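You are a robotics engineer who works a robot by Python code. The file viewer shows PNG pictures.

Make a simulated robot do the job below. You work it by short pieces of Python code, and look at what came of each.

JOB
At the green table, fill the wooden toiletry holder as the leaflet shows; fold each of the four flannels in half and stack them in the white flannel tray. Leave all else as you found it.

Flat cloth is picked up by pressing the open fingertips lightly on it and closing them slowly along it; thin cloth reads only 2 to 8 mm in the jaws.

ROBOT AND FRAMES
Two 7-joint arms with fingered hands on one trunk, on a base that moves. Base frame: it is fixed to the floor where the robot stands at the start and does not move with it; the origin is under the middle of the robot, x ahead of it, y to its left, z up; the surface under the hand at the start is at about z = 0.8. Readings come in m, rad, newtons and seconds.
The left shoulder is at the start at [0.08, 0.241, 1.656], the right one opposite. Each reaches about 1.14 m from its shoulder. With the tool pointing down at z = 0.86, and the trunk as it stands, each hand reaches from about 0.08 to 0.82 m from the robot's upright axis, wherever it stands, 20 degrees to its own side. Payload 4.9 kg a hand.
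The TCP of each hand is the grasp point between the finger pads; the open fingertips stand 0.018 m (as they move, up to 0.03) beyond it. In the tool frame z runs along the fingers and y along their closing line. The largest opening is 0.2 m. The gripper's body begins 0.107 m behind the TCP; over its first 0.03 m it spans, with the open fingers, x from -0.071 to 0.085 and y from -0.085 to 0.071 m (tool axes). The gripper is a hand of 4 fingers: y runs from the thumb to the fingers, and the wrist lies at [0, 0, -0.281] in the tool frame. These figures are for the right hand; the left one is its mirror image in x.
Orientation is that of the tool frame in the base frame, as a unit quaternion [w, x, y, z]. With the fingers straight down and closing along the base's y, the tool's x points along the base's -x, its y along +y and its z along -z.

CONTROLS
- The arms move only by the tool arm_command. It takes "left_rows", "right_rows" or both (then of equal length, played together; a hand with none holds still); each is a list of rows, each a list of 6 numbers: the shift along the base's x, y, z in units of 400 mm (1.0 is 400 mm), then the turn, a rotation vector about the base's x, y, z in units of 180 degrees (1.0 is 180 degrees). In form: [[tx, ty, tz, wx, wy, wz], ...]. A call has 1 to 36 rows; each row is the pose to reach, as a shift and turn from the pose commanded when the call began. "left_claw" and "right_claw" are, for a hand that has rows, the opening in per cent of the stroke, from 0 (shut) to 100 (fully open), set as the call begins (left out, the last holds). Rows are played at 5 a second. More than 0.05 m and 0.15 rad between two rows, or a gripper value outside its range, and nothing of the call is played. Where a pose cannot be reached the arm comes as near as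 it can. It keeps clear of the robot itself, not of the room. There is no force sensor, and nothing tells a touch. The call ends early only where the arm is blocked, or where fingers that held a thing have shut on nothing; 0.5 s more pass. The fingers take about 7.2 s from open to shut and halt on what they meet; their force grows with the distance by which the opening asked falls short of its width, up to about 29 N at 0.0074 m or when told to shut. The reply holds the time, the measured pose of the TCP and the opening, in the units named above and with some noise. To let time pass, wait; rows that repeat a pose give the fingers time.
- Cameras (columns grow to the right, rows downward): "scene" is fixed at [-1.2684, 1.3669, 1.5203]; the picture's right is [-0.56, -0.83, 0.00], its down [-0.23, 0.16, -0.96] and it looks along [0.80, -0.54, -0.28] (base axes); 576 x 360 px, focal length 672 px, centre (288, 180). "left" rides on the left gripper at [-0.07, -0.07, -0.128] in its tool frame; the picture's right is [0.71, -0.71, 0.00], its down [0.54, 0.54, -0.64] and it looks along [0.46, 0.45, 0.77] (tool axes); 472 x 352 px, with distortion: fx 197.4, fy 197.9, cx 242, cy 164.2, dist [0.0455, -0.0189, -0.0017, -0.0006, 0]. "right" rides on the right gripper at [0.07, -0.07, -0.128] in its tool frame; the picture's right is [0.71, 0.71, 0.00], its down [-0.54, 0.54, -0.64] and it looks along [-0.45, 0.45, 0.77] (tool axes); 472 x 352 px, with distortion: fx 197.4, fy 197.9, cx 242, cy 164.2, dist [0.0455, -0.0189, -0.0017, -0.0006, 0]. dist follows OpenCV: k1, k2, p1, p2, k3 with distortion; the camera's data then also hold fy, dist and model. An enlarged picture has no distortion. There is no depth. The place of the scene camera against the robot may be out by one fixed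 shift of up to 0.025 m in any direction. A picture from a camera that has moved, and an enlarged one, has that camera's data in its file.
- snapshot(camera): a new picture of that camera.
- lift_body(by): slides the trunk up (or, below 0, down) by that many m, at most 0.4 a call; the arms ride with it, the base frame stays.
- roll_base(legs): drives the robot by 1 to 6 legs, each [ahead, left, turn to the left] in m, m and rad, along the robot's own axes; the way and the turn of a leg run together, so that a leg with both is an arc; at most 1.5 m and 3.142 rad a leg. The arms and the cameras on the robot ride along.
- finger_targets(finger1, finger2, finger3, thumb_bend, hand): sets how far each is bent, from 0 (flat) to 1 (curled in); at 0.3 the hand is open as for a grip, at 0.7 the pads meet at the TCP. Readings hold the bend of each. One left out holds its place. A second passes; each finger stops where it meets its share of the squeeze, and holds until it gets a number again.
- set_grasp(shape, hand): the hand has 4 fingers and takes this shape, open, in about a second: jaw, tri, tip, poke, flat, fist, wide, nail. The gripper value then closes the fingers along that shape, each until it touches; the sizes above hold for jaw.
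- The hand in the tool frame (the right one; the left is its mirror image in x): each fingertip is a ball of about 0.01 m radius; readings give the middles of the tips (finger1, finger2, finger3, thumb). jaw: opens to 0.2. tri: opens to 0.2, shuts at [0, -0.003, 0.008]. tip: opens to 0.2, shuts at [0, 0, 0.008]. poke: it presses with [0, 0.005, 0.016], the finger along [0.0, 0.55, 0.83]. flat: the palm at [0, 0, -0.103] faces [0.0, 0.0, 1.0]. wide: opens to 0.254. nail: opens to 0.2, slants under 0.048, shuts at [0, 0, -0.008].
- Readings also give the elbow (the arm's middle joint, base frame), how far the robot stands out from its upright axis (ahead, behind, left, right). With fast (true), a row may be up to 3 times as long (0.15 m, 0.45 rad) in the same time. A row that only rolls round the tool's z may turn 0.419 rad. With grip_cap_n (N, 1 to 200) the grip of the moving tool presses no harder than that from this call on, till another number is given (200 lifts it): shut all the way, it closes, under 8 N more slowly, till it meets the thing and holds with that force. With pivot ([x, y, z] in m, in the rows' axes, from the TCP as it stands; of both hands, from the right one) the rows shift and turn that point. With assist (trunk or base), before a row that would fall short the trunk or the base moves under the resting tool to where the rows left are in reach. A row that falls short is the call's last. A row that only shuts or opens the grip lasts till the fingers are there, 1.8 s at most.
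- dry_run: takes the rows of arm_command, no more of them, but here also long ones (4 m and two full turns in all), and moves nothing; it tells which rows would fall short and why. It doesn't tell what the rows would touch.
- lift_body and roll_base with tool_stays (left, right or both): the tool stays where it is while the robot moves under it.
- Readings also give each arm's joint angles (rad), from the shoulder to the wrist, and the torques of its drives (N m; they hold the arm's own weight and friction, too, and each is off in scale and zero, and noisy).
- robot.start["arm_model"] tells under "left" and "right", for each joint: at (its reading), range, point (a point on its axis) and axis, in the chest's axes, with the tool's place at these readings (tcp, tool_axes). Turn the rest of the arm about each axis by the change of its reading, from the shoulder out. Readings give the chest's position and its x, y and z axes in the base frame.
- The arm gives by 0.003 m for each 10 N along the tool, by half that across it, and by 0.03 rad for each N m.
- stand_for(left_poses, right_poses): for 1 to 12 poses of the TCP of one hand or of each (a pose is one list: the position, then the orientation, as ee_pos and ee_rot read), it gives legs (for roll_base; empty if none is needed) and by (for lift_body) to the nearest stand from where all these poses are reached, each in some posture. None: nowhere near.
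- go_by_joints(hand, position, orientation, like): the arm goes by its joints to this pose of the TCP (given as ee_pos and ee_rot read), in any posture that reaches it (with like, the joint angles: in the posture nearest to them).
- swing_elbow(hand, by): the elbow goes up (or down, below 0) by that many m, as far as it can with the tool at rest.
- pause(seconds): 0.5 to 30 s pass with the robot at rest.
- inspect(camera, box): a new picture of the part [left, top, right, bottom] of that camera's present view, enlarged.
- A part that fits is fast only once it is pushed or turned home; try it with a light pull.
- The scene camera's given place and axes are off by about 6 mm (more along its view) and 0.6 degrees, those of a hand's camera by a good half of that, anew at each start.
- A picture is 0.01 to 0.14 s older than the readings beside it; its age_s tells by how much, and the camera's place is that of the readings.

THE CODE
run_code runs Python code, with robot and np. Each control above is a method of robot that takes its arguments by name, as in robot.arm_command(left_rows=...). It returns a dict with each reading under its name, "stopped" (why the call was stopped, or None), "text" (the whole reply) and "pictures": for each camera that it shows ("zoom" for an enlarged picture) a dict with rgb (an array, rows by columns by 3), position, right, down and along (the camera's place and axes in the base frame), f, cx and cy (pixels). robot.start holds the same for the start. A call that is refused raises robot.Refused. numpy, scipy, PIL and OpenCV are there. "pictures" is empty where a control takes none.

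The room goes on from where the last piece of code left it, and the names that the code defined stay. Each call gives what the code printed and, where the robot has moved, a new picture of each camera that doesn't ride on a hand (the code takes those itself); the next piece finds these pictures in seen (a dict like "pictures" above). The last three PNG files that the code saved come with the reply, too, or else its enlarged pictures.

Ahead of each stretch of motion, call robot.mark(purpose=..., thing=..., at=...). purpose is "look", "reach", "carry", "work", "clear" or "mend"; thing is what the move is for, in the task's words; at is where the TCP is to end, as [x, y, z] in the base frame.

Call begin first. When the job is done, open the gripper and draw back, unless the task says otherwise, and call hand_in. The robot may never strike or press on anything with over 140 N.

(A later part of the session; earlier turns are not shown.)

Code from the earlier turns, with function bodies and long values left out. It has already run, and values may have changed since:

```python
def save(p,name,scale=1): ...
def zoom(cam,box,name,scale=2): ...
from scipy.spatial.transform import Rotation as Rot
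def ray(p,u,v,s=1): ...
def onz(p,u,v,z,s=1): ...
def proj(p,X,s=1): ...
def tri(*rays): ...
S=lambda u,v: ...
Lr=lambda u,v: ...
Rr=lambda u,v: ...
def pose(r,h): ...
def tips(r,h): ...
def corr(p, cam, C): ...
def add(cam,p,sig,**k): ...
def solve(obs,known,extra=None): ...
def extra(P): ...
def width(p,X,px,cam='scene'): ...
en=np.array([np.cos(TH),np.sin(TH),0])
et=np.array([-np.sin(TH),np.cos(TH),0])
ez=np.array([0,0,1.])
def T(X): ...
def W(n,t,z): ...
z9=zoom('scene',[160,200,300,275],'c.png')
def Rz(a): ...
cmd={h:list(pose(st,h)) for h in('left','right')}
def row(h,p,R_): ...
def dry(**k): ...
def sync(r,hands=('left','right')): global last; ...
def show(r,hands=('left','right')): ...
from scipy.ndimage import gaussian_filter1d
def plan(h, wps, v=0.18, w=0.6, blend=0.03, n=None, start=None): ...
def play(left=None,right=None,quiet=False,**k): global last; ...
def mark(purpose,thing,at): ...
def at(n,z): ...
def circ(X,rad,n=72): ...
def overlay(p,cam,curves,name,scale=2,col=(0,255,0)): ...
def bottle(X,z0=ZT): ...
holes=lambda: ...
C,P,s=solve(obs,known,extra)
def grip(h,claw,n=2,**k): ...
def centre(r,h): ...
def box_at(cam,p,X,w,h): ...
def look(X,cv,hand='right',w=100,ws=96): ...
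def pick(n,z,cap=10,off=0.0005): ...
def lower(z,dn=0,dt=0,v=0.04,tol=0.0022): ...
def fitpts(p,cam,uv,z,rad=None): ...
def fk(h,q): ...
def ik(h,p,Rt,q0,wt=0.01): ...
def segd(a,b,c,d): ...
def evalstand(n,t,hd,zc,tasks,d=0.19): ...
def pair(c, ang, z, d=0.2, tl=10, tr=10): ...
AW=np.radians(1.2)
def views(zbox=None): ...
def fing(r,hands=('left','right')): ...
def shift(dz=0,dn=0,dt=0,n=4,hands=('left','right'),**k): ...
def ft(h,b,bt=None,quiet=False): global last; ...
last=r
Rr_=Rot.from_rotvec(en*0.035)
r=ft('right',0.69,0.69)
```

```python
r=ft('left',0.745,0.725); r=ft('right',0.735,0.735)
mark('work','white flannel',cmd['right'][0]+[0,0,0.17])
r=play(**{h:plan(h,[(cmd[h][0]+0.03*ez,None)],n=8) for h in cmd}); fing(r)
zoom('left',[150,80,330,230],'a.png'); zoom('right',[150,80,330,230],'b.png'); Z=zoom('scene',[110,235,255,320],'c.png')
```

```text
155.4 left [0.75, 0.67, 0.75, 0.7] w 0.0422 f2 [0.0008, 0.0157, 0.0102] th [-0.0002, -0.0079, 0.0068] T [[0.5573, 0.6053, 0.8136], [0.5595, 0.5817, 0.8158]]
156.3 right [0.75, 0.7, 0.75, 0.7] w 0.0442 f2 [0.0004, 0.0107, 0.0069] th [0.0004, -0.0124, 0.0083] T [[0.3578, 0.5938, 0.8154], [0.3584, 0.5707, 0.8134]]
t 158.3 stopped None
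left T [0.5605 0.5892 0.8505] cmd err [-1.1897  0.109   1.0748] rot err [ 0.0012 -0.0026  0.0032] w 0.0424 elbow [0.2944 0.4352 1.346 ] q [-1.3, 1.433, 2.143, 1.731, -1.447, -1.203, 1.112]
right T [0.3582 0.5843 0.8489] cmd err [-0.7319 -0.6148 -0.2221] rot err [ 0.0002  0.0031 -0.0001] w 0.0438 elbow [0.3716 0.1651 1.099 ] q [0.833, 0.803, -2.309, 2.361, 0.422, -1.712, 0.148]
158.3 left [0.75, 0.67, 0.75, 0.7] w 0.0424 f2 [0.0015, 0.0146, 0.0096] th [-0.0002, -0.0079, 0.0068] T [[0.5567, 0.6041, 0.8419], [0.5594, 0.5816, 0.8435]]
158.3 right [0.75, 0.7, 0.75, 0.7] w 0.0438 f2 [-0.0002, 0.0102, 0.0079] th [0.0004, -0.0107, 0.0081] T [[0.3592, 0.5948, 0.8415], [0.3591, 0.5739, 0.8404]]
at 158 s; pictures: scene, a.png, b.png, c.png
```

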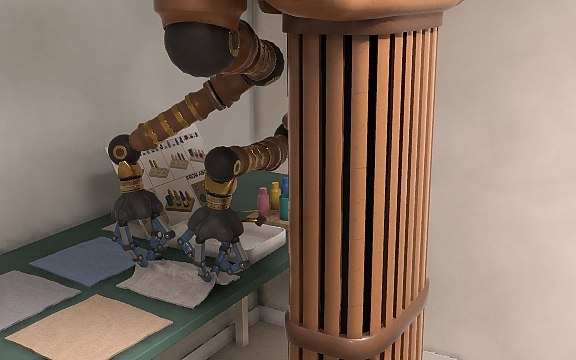

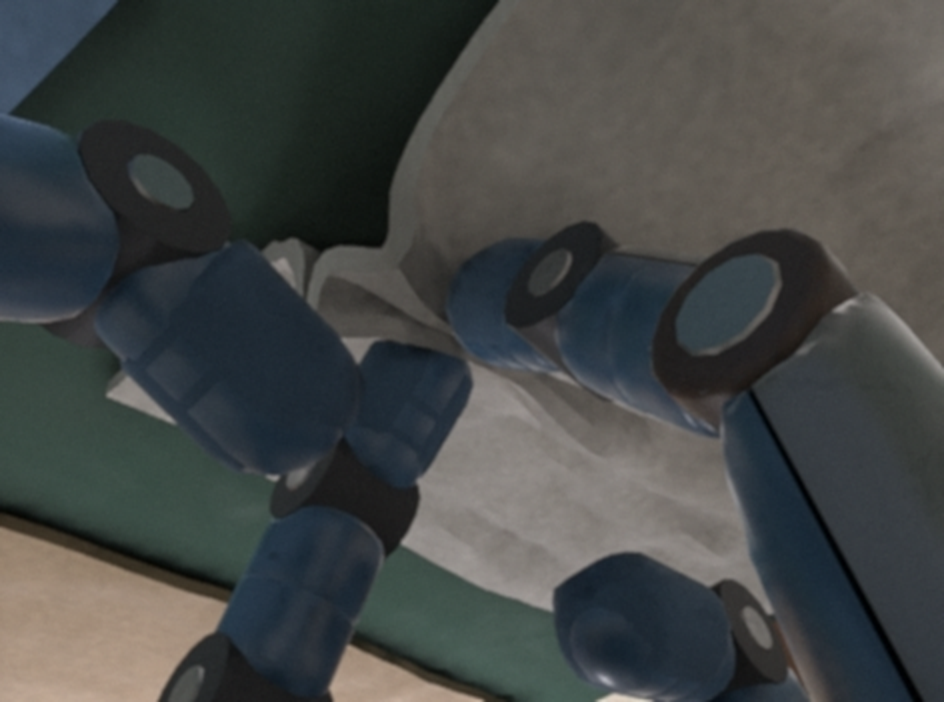

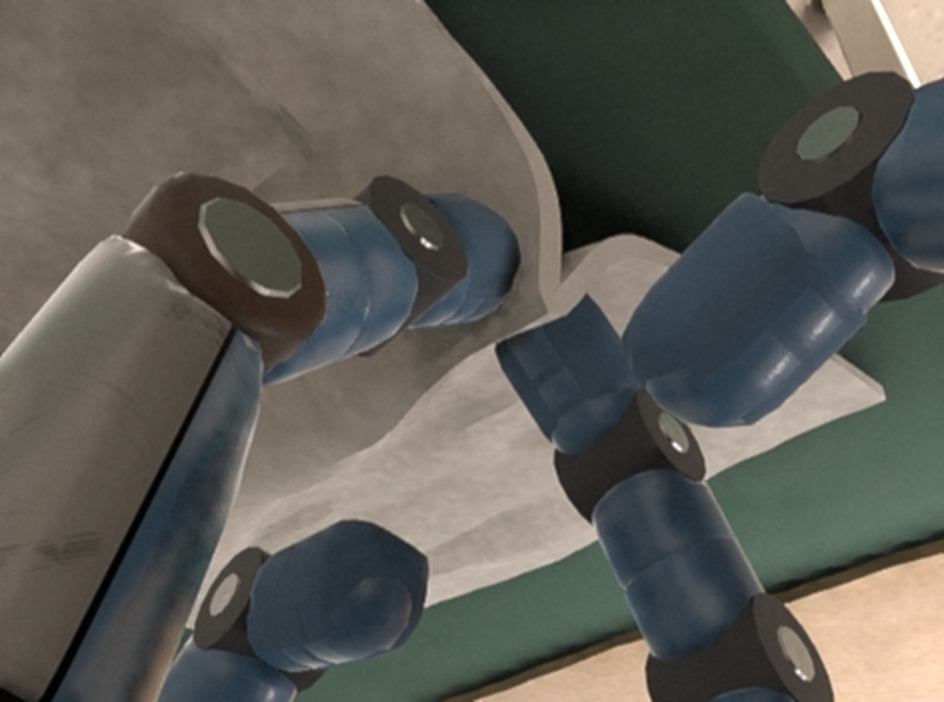

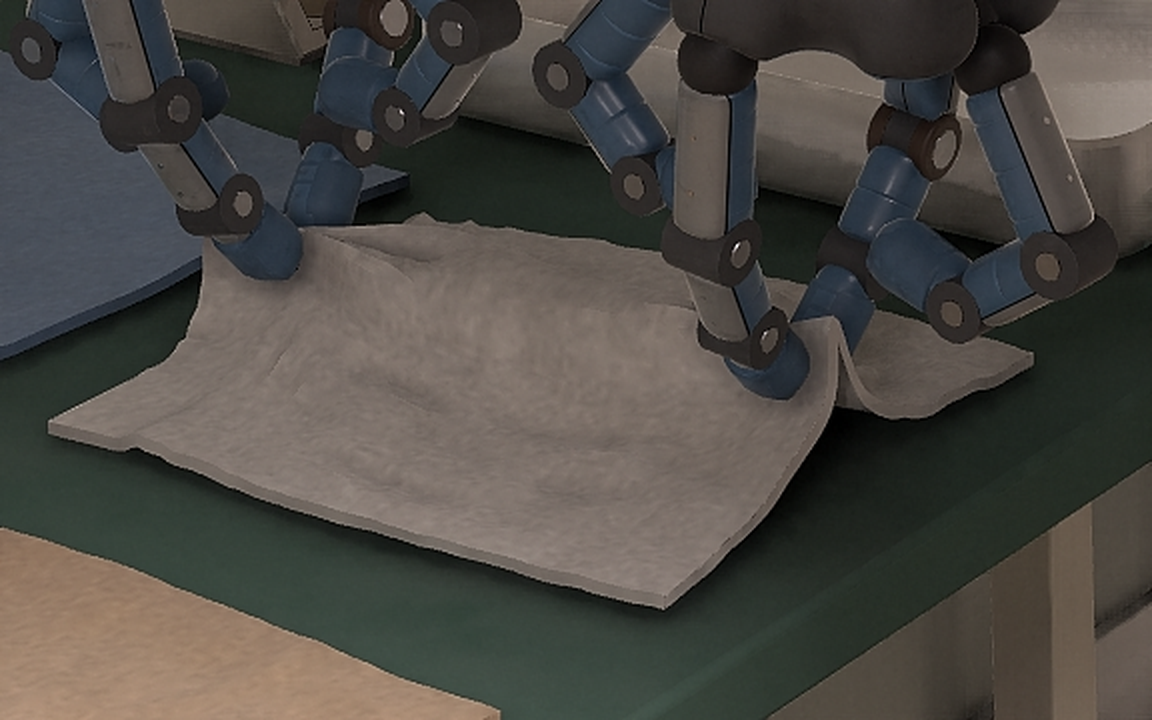

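```python
c9=corr(z9,'scene',C)
print('tray rim',[T(onz(c9,u,v,0.843,2))[:2] for u,v in [(200,226),(700,213),(900,395),(400,402)]])
def pairR(c,ang,z,d=0.2,tl=10,tr=10,roll=0.035):
    q=pair(c,ang,z,d,tl,tr); u=np.cos(ang)*en+np.sin(ang)*et; Rr_=Rot.from_rotvec(u*roll)
    return {h:(q[h][0],Rr_*q[h][1]) for h in q}
def plan2(qs,**k):
    # both hands on the same timing
    n=k.pop('n',None) or max(len(plan(h,[q[h] for q in qs],**k)) for h in cmd)
    out={}
    ps=[{h:tuple(cmd[h]) for h in cmd}]+qs
    v=k.get('v',0.18); seg=[max(max(np.linalg.norm(ps[i+1][h][0]-ps[i][h][0]),(ps[i+1][h][1]*ps[i][h][1].inv()).magnitude()*v/0.6) for h in cmd) for i in range(len(qs))]
    S_=np.r_[0,np.cumsum(seg)]; Lt=S_[-1]; ss=np.linspace(0,Lt,max(int(Lt/0.001),10)); kk=min(int(k.get('blend',0.03)/0.001),len(ss)-2)
    ramp=min(2.5,n/2); vel=np.array([min(1,(i+0.5)/ramp,(n-i-0.5)/ramp) for i in range(n)]); u=np.cumsum(vel)/vel.sum()*Lt
    for h in cmd:
        M=np.array([np.r_[p[h][0],(p[h][1]*cmd[h][1].inv()).as_rotvec()] for p in ps]); A=np.stack([np.interp(ss,S_,c) for c in M.T],1)
        if len(qs)>1:
            pad=np.r_[2*A[0]-A[kk:0:-1],A,2*A[-1]-A[-2:-kk-2:-1]]; A=gaussian_filter1d(pad,kk/2.5,axis=0,truncate=2.4)[kk:-kk]
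        B=np.stack([np.interp(u,ss,c) for c in A.T],1); B[-1]=M[-1]
        out[h]=[(b[:3],Rot.from_rotvec(b[3:])*cmd[h][1]) for b in B]
    return out
NT=0.513
qs=[pairR((0.465,0.58),AW,0.95,0.2,12,8),pairR((NT,0.47),0,0.95,0.2,8,12)]
lay=[pairR((NT,0.41),0,0.935,0.2,8,12),pairR((NT,0.35),0,0.895,0.2,8,12),pairR((NT,0.285),0,0.826,0.2,8,12)]
print(dry(**{h:[q[h] for q in qs+lay] for h in cmd}))
mark('carry','white flannel',lay[-1]['right'][0])
r=play(**plan2(qs,v=0.12)); fing(r)
A,B,Z=views([140,170,300,300])
```

```text
tray rim [array([0.6671, 0.3094]), array([0.5173, 0.206 ]), array([0.355 , 0.3234]), array([0.4959, 0.4129])]
right hand would fall short: row 2, 3, 4, 5 (row 2: joint 4 at its end (1 is at the shoulder); short by 0.104 m and 0.07 rad; another posture of the arm reaches the last pose; with assist the robot looks for a place from which the rows are in reach)
left fingertips at the last pose, as now bent (base frame): [[0.476, 0.528, 0.869], [0.432, 0.526, 0.826], [0.414, 0.499, 0.877], [0.442, 0.505, 0.828]]
right fingertips at the last pose, as now bent (base frame): [[0.219, 0.411, 0.863], [0.253, 0.44, 0.826], [0.28, 0.438, 0.879], [0.262, 0.42, 0.825]]
t 160.8 stopped None
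left T [0.577  0.5546 0.9591] cmd err [-37.1132  84.5886   1.1779] rot err [-0.0246  0.0504  0.0182] w 0.0424 elbow [0.2938 0.4267 1.451 ] q [-1.309, 1.665, 2.108, 1.791, -1.67, -1.189, 1.18]
right T [0.3725 0.5616 0.9552] cmd err [-38.8472  91.6182  -2.6252] rot err [-0.031   0.0571  0.0207] w 0.0438 elbow [0.4499 0.1635 1.172 ] q [0.689, 1.004, -2.1, 2.56, 0.688, -1.81, 0.326]
160.8 left [0.75, 0.67, 0.75, 0.7] w 0.0424 f2 [0.0015, 0.0146, 0.0096] th [-0.0002, -0.0079, 0.0068] T [[0.5734, 0.5694, 0.9505], [0.576, 0.5469, 0.9521]]
160.8 right [0.75, 0.7, 0.75, 0.7] w 0.0438 f2 [-0.0002, 0.0102, 0.0079] th [0.0004, -0.0107, 0.0081] T [[0.3736, 0.5721, 0.9477], [0.3735, 0.5512, 0.9468]]
at 162 s; pictures: scene, a.png, b.png, c.png
```

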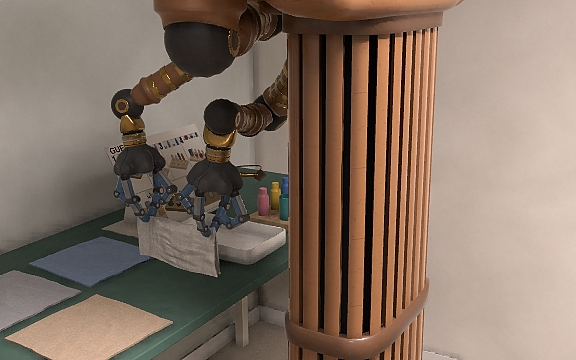

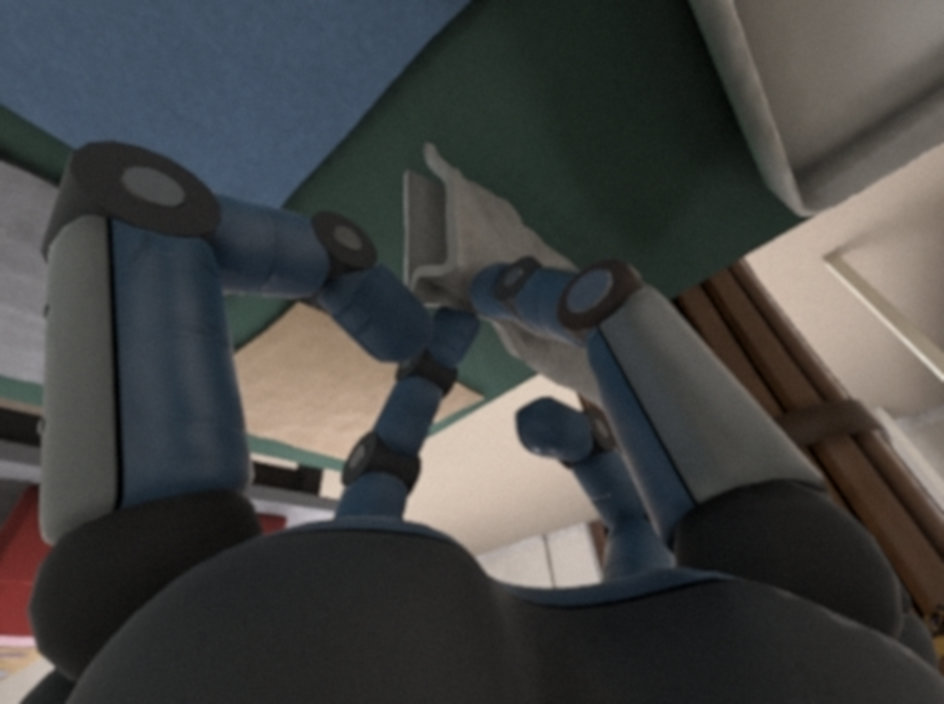

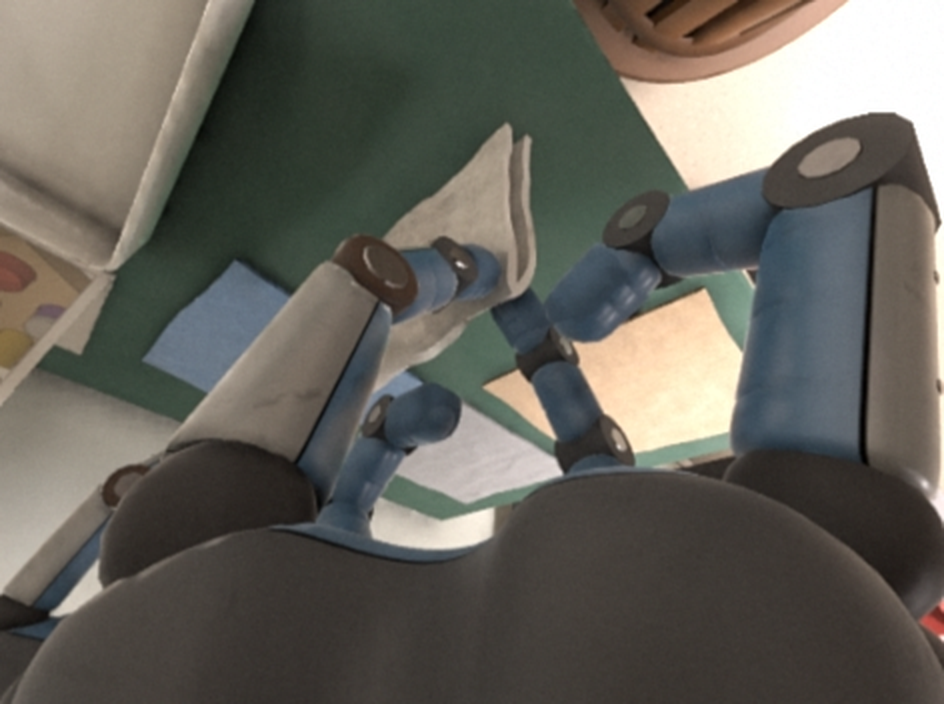

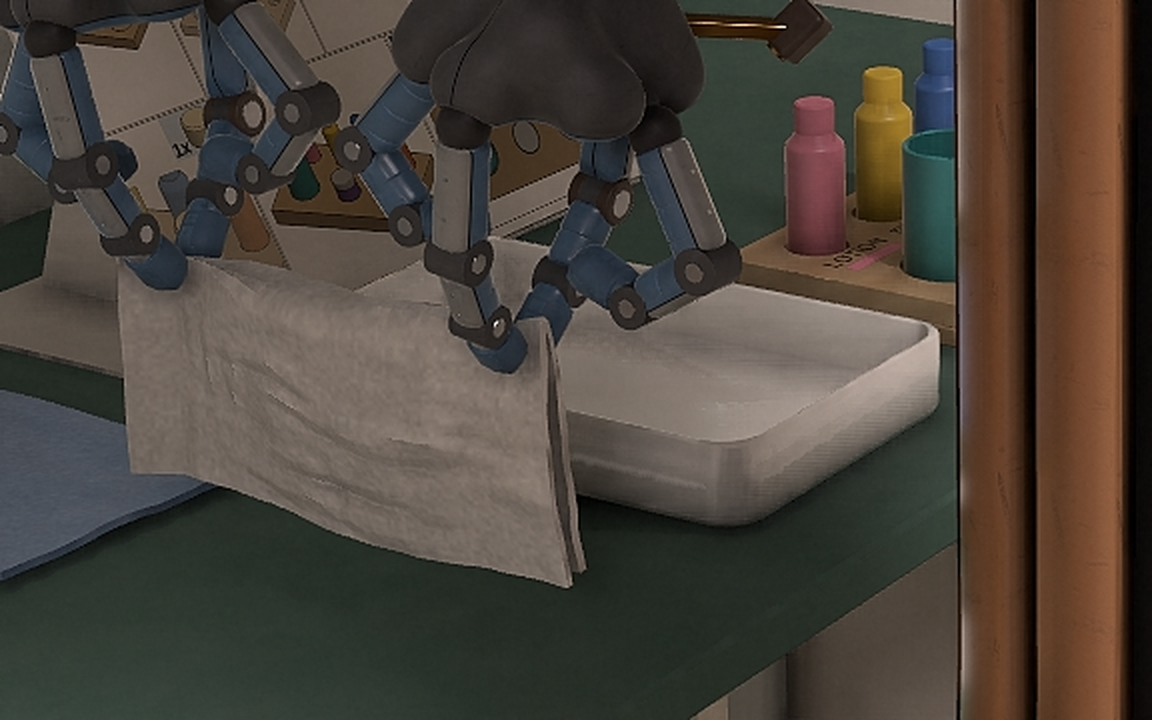

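```python
print(last['text'][:200]); print(last['text'][-500:])
r=robot.roll_base(legs=[[0,0,-0.21]]); sync(r); show(r); fing(r); print(r['robot x, y, heading'])
NT=0.511
lay=[pairR((NT,0.41),0,0.935,0.2,10,10),pairR((NT,0.35),0,0.895,0.2,10,10),pairR((NT,0.285),0,0.826,0.2,10,10)]
tr=plan2(lay,v=0.08)
print(len(tr['left']),dry(**tr))
```

```text
t: 160.8
left_ee_pos: [0.2959, 0.7436, 0.9591]
left_ee_rot: [-0.099, -0.22, 0.97, -0.005]
left_grip_width: 0.0424
left_shape: fingers
left_bend: [0.75, 0.67, 0.75, 0.7]
left_fingertips: [[-0.0342, -0.
ached as far as the arm can: row 7 (row 7: joint 4 at its end (1 is at the shoulder); short by 0.011 m and 0.017 rad)
left joints allow a turn about the tool's z of: [4.363, 0.0]
right joints allow a turn about the tool's z of: [2.967, 0.0]
trunk travel left (down, up): [-0.448, 0.392]
robot x, y, heading: [-0.1939, 0.5794, 0.431]
stands out: [0.64, 0.3, 0.33, 0.53]
chest position: [-0.1882, 0.5792, 1.4297]
chest axes: [[0.9087, 0.4175, -0.0034], [-0.4175, 0.9087, 0.002], [0.0039, -0.0004, 1.0]]
t 166.4 stopped None
left T [0.5542 0.4483 0.9587] cmd err [0. 0. 0.] rot err [0. 0. 0.] w 0.0424 elbow [0.2596 0.3851 1.464 ] q [-1.29, 1.7, 2.145, 1.792, -1.7, -1.147, 1.185]
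right T [0.3557 0.4979 0.9555] cmd err [0. 0. 0.] rot err [0. 0. 0.] w 0.044 elbow [0.3496 0.0927 1.171 ] q [0.691, 1.005, -2.098, 2.564, 0.689, -1.813, 0.326]
166.4 left [0.75, 0.67, 0.75, 0.7] w 0.0424 f2 [0.0022, 0.0147, 0.0092] th [-0.0002, -0.0079, 0.0068] T [[0.5532, 0.4638, 0.9506], [0.5516, 0.441, 0.9517]]
166.4 right [0.75, 0.7, 0.75, 0.7] w 0.044 f2 [0.0011, 0.0111, 0.0071] th [0.0004, -0.0107, 0.0081] T [[0.3578, 0.5091, 0.9487], [0.3546, 0.4875, 0.9471]]
[-0.1924, 0.5792, 0.219]
19 every row is in reach
left fingertips at the last pose, as now bent (base frame): [[0.477, 0.529, 0.866], [0.43, 0.526, 0.825], [0.415, 0.5, 0.877], [0.442, 0.506, 0.827]]
right fingertips at the last pose, as now bent (base frame): [[0.218, 0.411, 0.865], [0.251, 0.44, 0.827], [0.28, 0.439, 0.878], [0.261, 0.42, 0.826]]
at 167 s; pictures: scene
```

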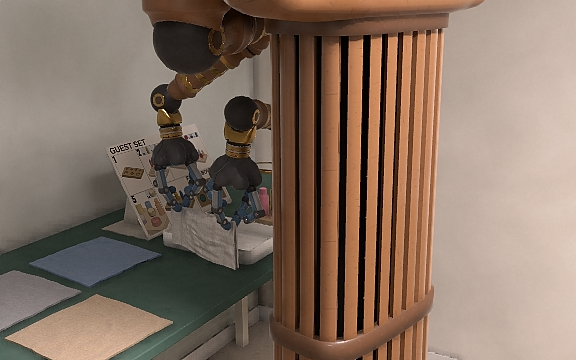

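```python
_play=play
def play(left=None,right=None,quiet=False,**k):
    r=_play(left,right,quiet,**k)
    if 'as far as the arm can' in r['text']:
        print('FELL SHORT',[l for l in r['text'].split('\n') if 'as far as' in l]); sync(r,[h for h,x in(('left',left),('right',right)) if x])
    return r
r=play(**tr); fing(r)
A,B,Z=views([150,190,290,280])
```

```text
t 173.3 stopped None
left T [0.6138 0.2853 0.8348] cmd err [1.4292 0.3407 0.9215] rot err [-0.0015 -0.0083 -0.0006] w 0.043 elbow [0.3333 0.412  1.337 ] q [-1.115, 1.415, 2.159, 1.056, -1.714, -1.152, 1.829]
right T [0.4098 0.2855 0.8337] cmd err [ 0.1779  0.4515 -0.1785] rot err [ 0.0025  0.0036 -0.0023] w 0.0438 elbow [ 0.2062 -0.0586  1.298 ] q [1.164, 1.346, -2.423, 2.321, 0.597, -1.089, -0.269]
173.3 left [0.76, 0.67, 0.75, 0.7] w 0.043 f2 [0.0009, 0.015, 0.0092] th [-0.0002, -0.0079, 0.0068] T [[0.6114, 0.3006, 0.8263], [0.6129, 0.2776, 0.8278]]
173.3 right [0.75, 0.7, 0.75, 0.7] w 0.0438 f2 [0.0006, 0.0112, 0.007] th [0.0004, -0.0107, 0.0081] T [[0.4104, 0.2969, 0.8271], [0.4108, 0.2751, 0.8252]]
at 173 s; pictures: scene, a.png, b.png, c.png
```

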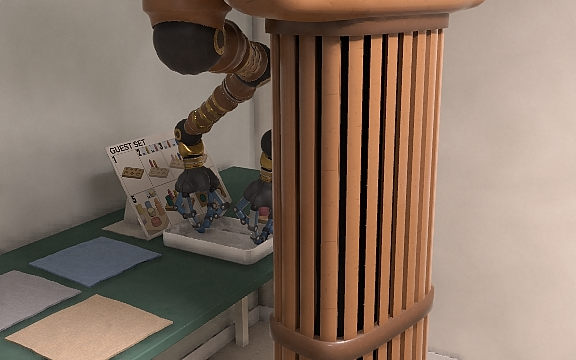

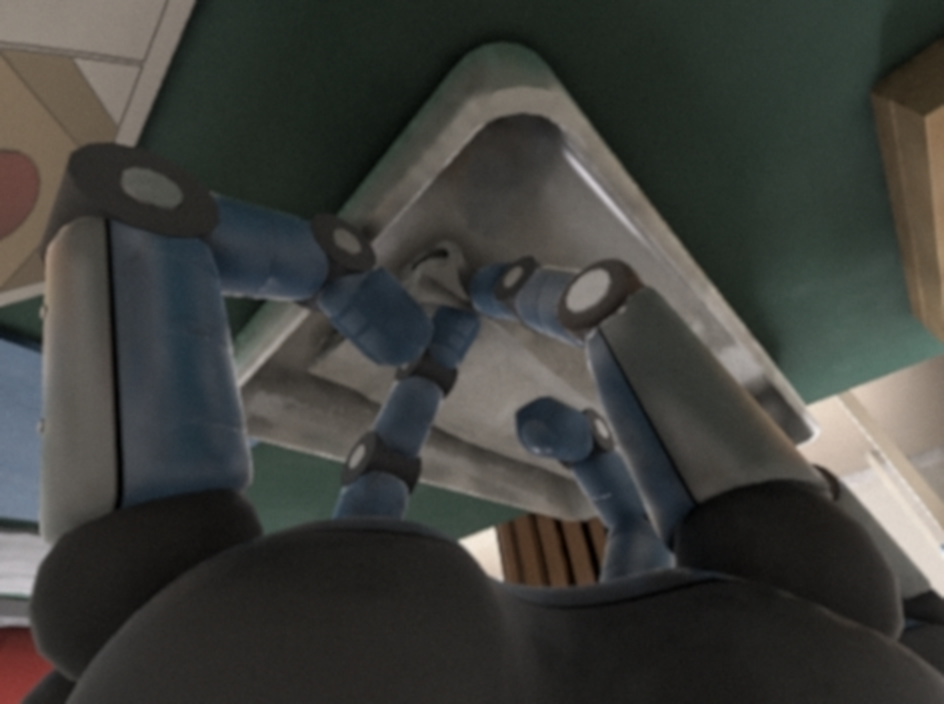

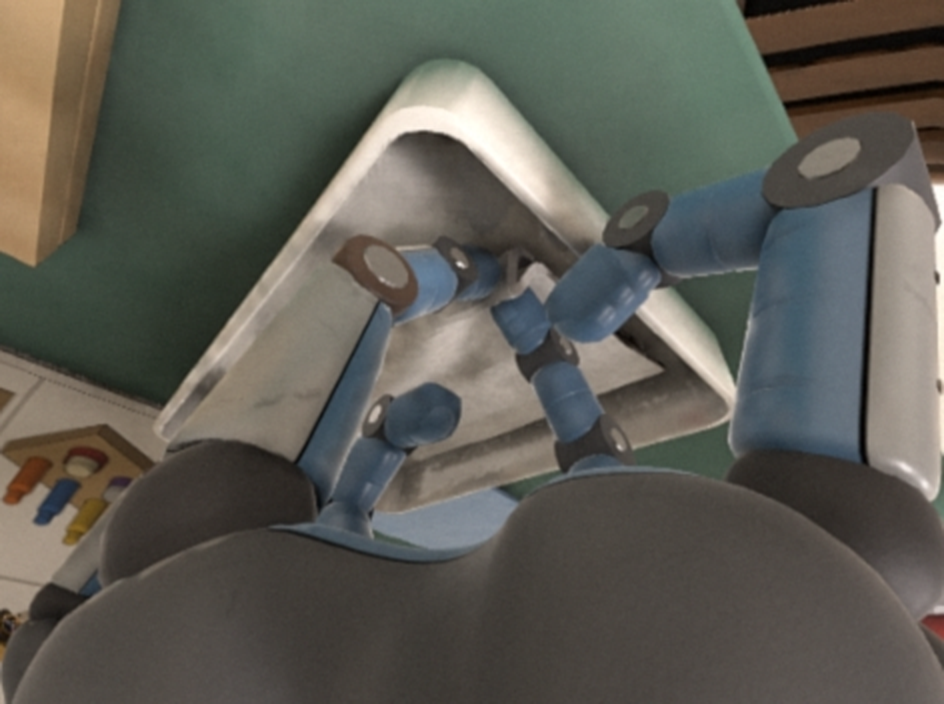

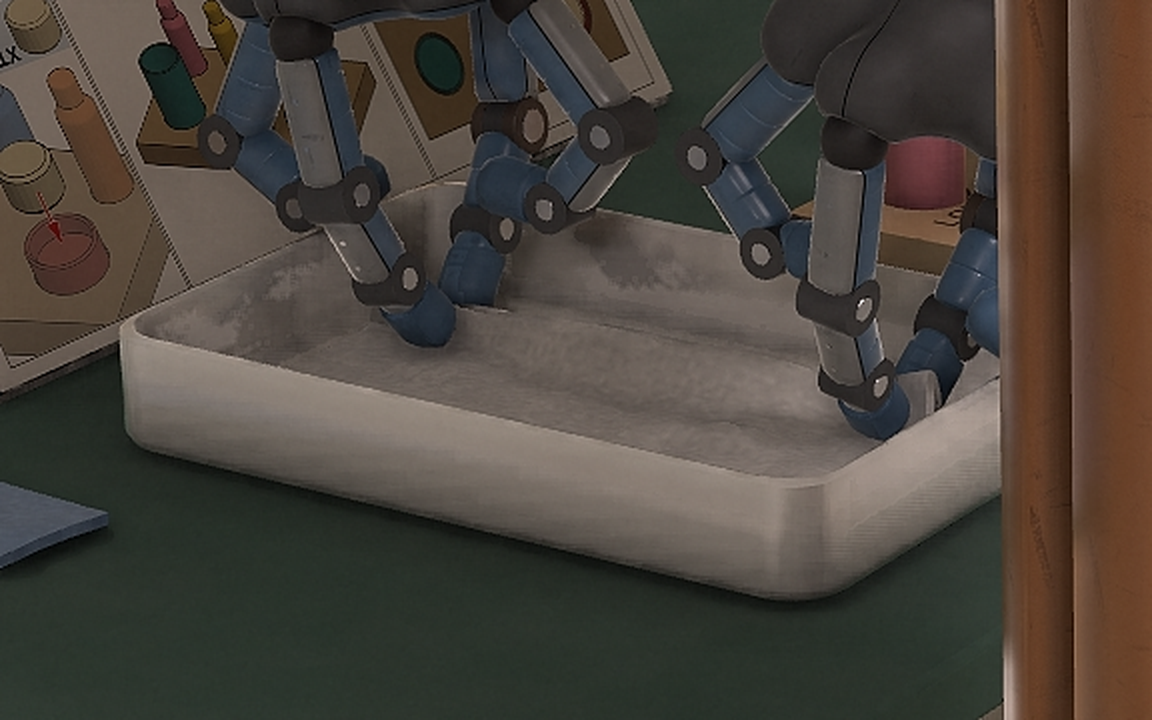

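```python
print('hem corner',T(onz(corr(B,'right',C),662,372,0.81,2)),T(onz(corr(A,'left',C),309,372,0.81,2)))
mark('clear','white flannel',cmd['right'][0]+[0,0,0.1])
r=ft('right',0.68,0.625); r=ft('left',0.68,0.625)
zoom('left',[120,70,340,235],'a.png'); zoom('right',[150,70,370,235],'b.png'); Z=zoom('scene',[160,200,280,275],'c.png')
```

```text
hem corner [0.395 0.402 0.81 ] [0.6347 0.3915 0.81  ]
174.3 right [0.75, 0.68, 0.75, 0.62] w 0.0478 f2 [-0.0003, 0.0143, 0.0079] th [-0.0003, -0.0265, 0.0064] T [[0.4114, 0.2999, 0.8264], [0.4111, 0.2591, 0.8264]]
175.4 left [0.76, 0.68, 0.75, 0.63] w 0.0494 f2 [0.0007, 0.015, 0.0081] th [-0.0003, -0.0275, 0.0066] T [[0.612, 0.3003, 0.8272], [0.6132, 0.2577, 0.8272]]
at 175 s; pictures: scene, a.png, b.png, c.png
```

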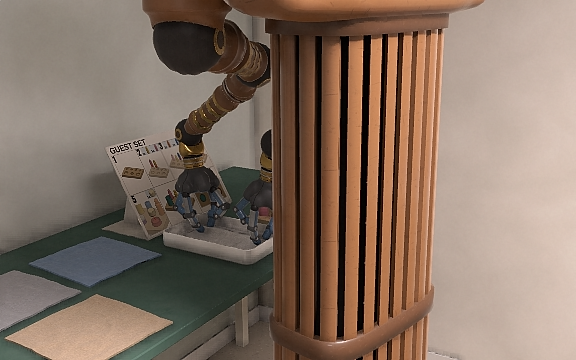

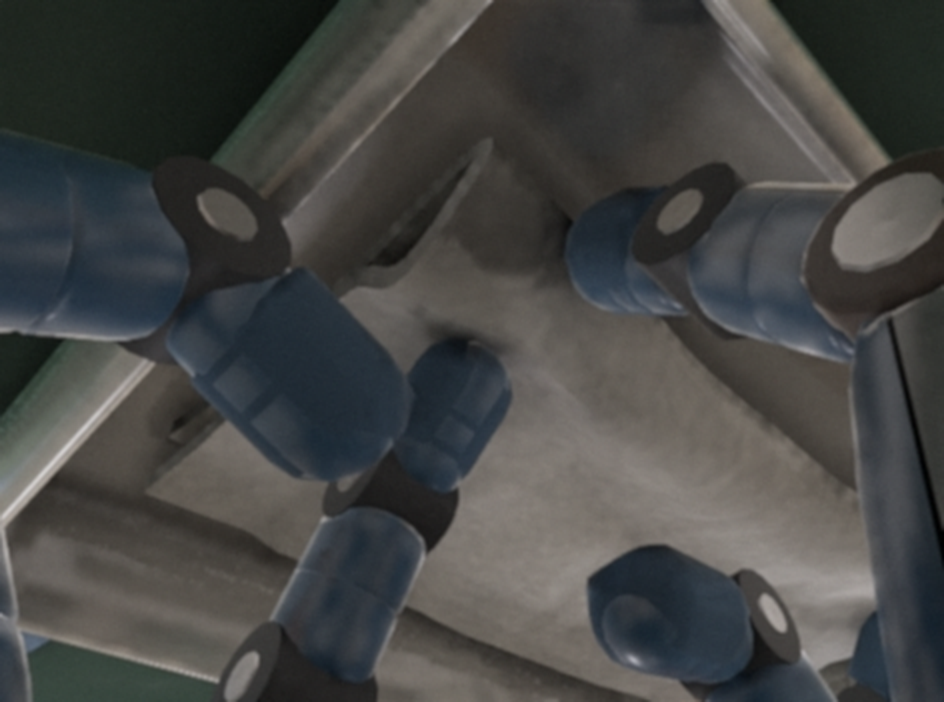

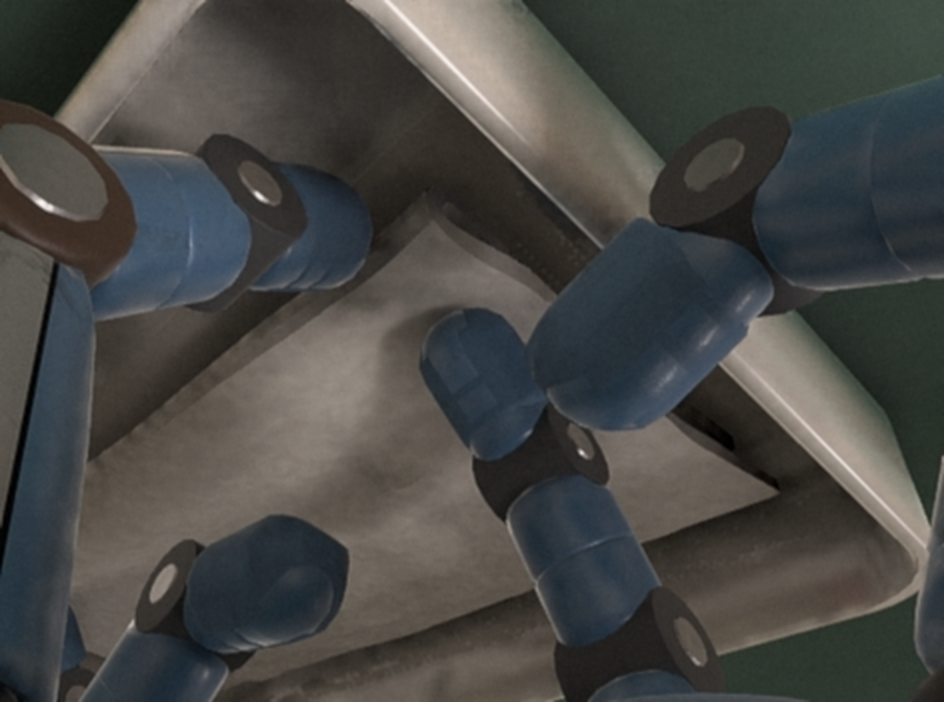

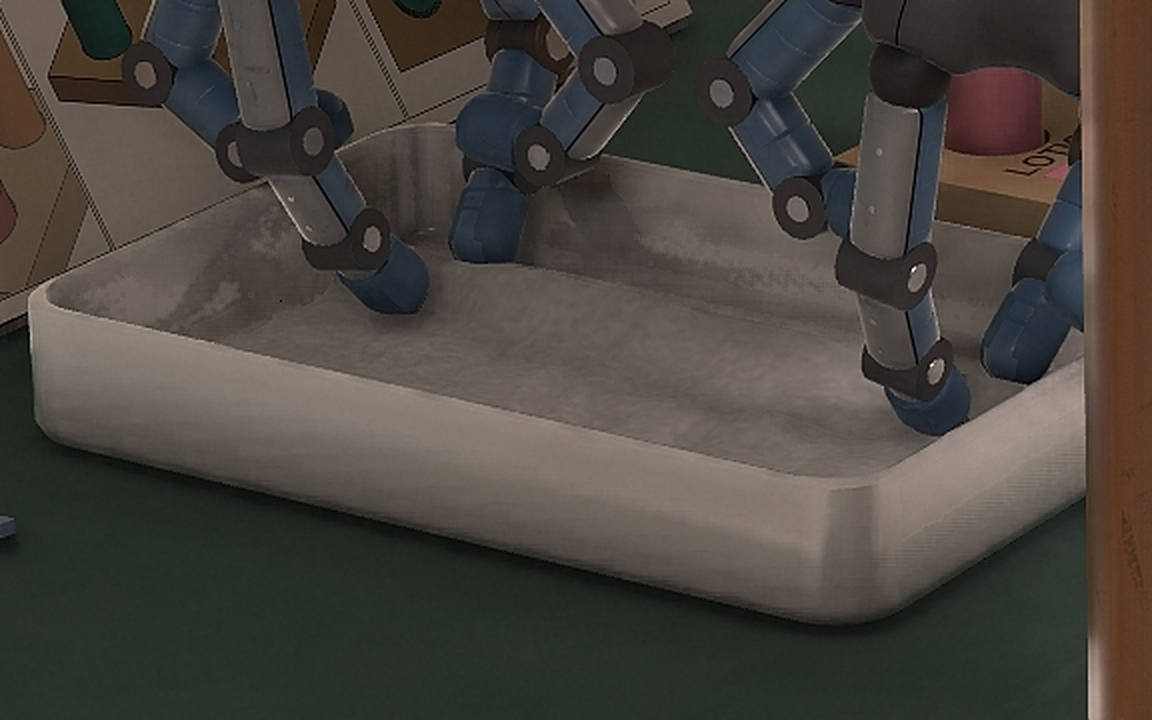

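```python
r=play(**plan2([pairR((NT,0.288),0,0.86,0.2,10,10),pairR((NT,0.31),0,0.915,0.2,10,10)],v=0.14))
r=ft('right',0.575); r=ft('left',0.575)
A,B,Z=views([150,195,280,276])
```

```text
t 177.0 stopped None
left T [0.613  0.3102 0.9226] cmd err [ 0.6394  0.1936 -0.2785] rot err [-0.0013  0.0001 -0.0004] w 0.0477 elbow [0.308 0.395 1.405] q [-1.182, 1.566, 2.122, 1.29, -1.742, -1.216, 1.712]
right T [0.4095 0.3101 0.9227] cmd err [-0.1568  0.0976 -0.1785] rot err [ 0.0006  0.0032 -0.0024] w 0.0477 elbow [ 0.227  -0.0636  1.341 ] q [1.129, 1.433, -2.278, 2.496, 0.73, -1.216, -0.201]
178.3 right [0.75, 0.6, 0.75, 0.57] w 0.0542 f2 [0.0003, 0.0359, 0.0068] th [-0.0002, -0.0403, 0.0064] T [[0.4104, 0.3464, 0.9174], [0.4106, 0.2703, 0.915]]
179.5 left [0.75, 0.58, 0.75, 0.57] w 0.0541 f2 [0.0, 0.0392, 0.0076] th [-0.0004, -0.0394, 0.0058] T [[0.6115, 0.3501, 0.9164], [0.6121, 0.2715, 0.9154]]
at 180 s; pictures: scene, a.png, b.png, c.png
```

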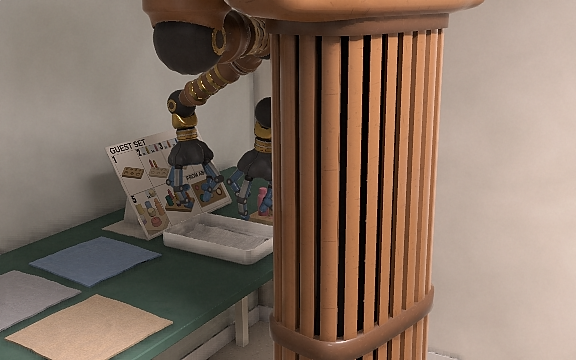

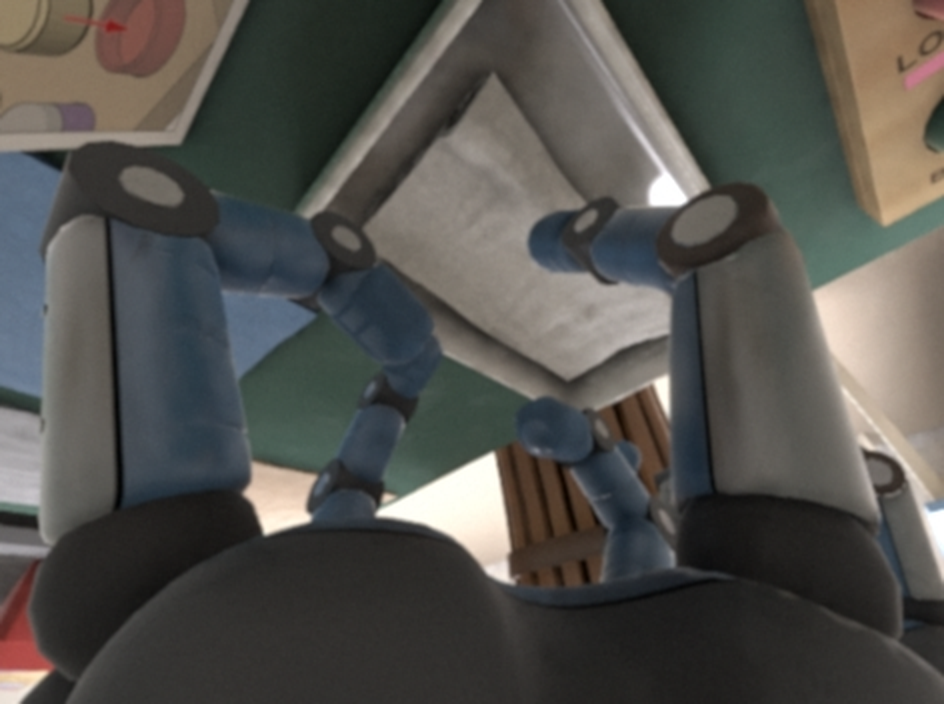

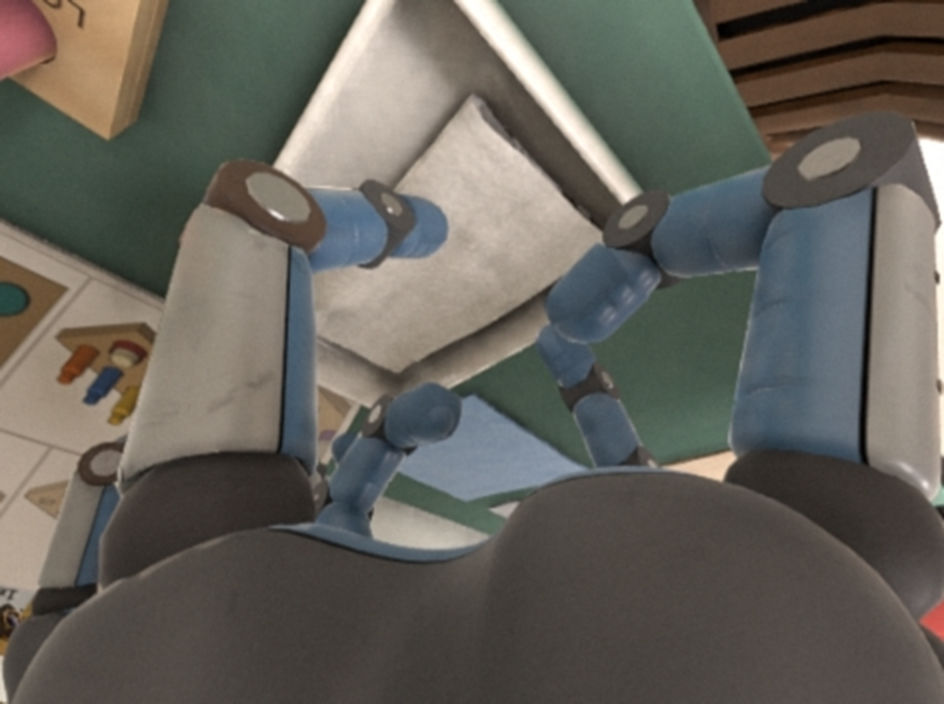

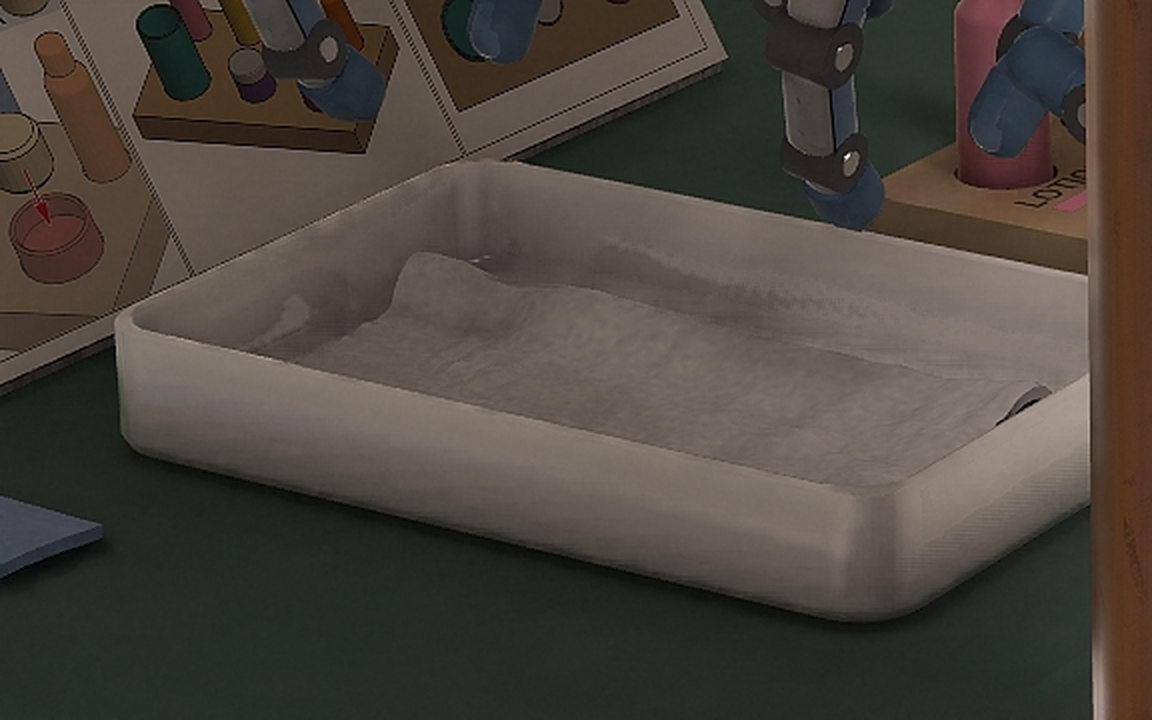

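```python
print([T(onz(corr(A,'left',C),u,v,0.813,2))[:2] for u,v in[(494,72),(568,381)]],[T(onz(corr(B,'right',C),u,v,0.813,2))[:2] for u,v in[(474,94),(397,375)]])
CB=(0.746,0.594); AB=np.radians(-4)
qs=[pairR((0.55,0.53),0,0.90,0.2,10,10,0.025),pairR(CB,AB,0.875,0.2,10,10,0.015),pairR(CB,AB,0.835,0.2,10,10,0.015)]
tr=plan2(qs,v=0.18); d_=dry(**tr); print(d_)
assert d_.startswith('every')
mark('reach','blue flannel',pairR(CB,AB,0.8125)['right'][0])
r=play(**tr); fing(r)
A,B,Z=views([10,200,180,306])
```

```text
[array([0.639 , 0.2612]), array([0.3862, 0.3952])] [array([0.3949, 0.2683]), array([0.6439, 0.3901])]
every row is in reach
left fingertips at the last pose, as now bent (base frame): [[0.567, 0.899, 0.875], [0.514, 0.921, 0.835], [0.503, 0.875, 0.886], [0.541, 0.848, 0.836]]
right fingertips at the last pose, as now bent (base frame): [[0.3, 0.8, 0.874], [0.325, 0.854, 0.836], [0.364, 0.823, 0.887], [0.353, 0.777, 0.836]]
t 183.6 stopped None
left T [0.8476 0.5863 0.8433] cmd err [ 0.4143 -0.6185  0.4215] rot err [0.0002 0.0019 0.0033] w 0.0541 elbow [0.5269 0.5504 1.321 ] q [-0.571, 1.37, 2.054, 0.951, -1.751, -1.225, 1.335]
right T [0.6445 0.6014 0.8429] cmd err [-0.3235  0.3767  0.0215] rot err [ 0.0026 -0.0007  0.0002] w 0.0542 elbow [0.456  0.2179 1.203 ] q [0.264, 1.065, -1.806, 1.691, 0.855, -1.381, -0.147]
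183.6 left [0.75, 0.57, 0.75, 0.57] w 0.0541 f2 [0.0, 0.0423, 0.0082] th [-0.0004, -0.0394, 0.0058] T [[0.8489, 0.6287, 0.8359], [0.8443, 0.5471, 0.8369]]
183.6 right [0.75, 0.57, 0.75, 0.57] w 0.0542 f2 [0.0004, 0.0416, 0.0078] th [-0.0002, -0.0403, 0.0064] T [[0.6484, 0.643, 0.8359], [0.6431, 0.5613, 0.8359]]
at 184 s; pictures: scene, a.png, b.png, c.png
```

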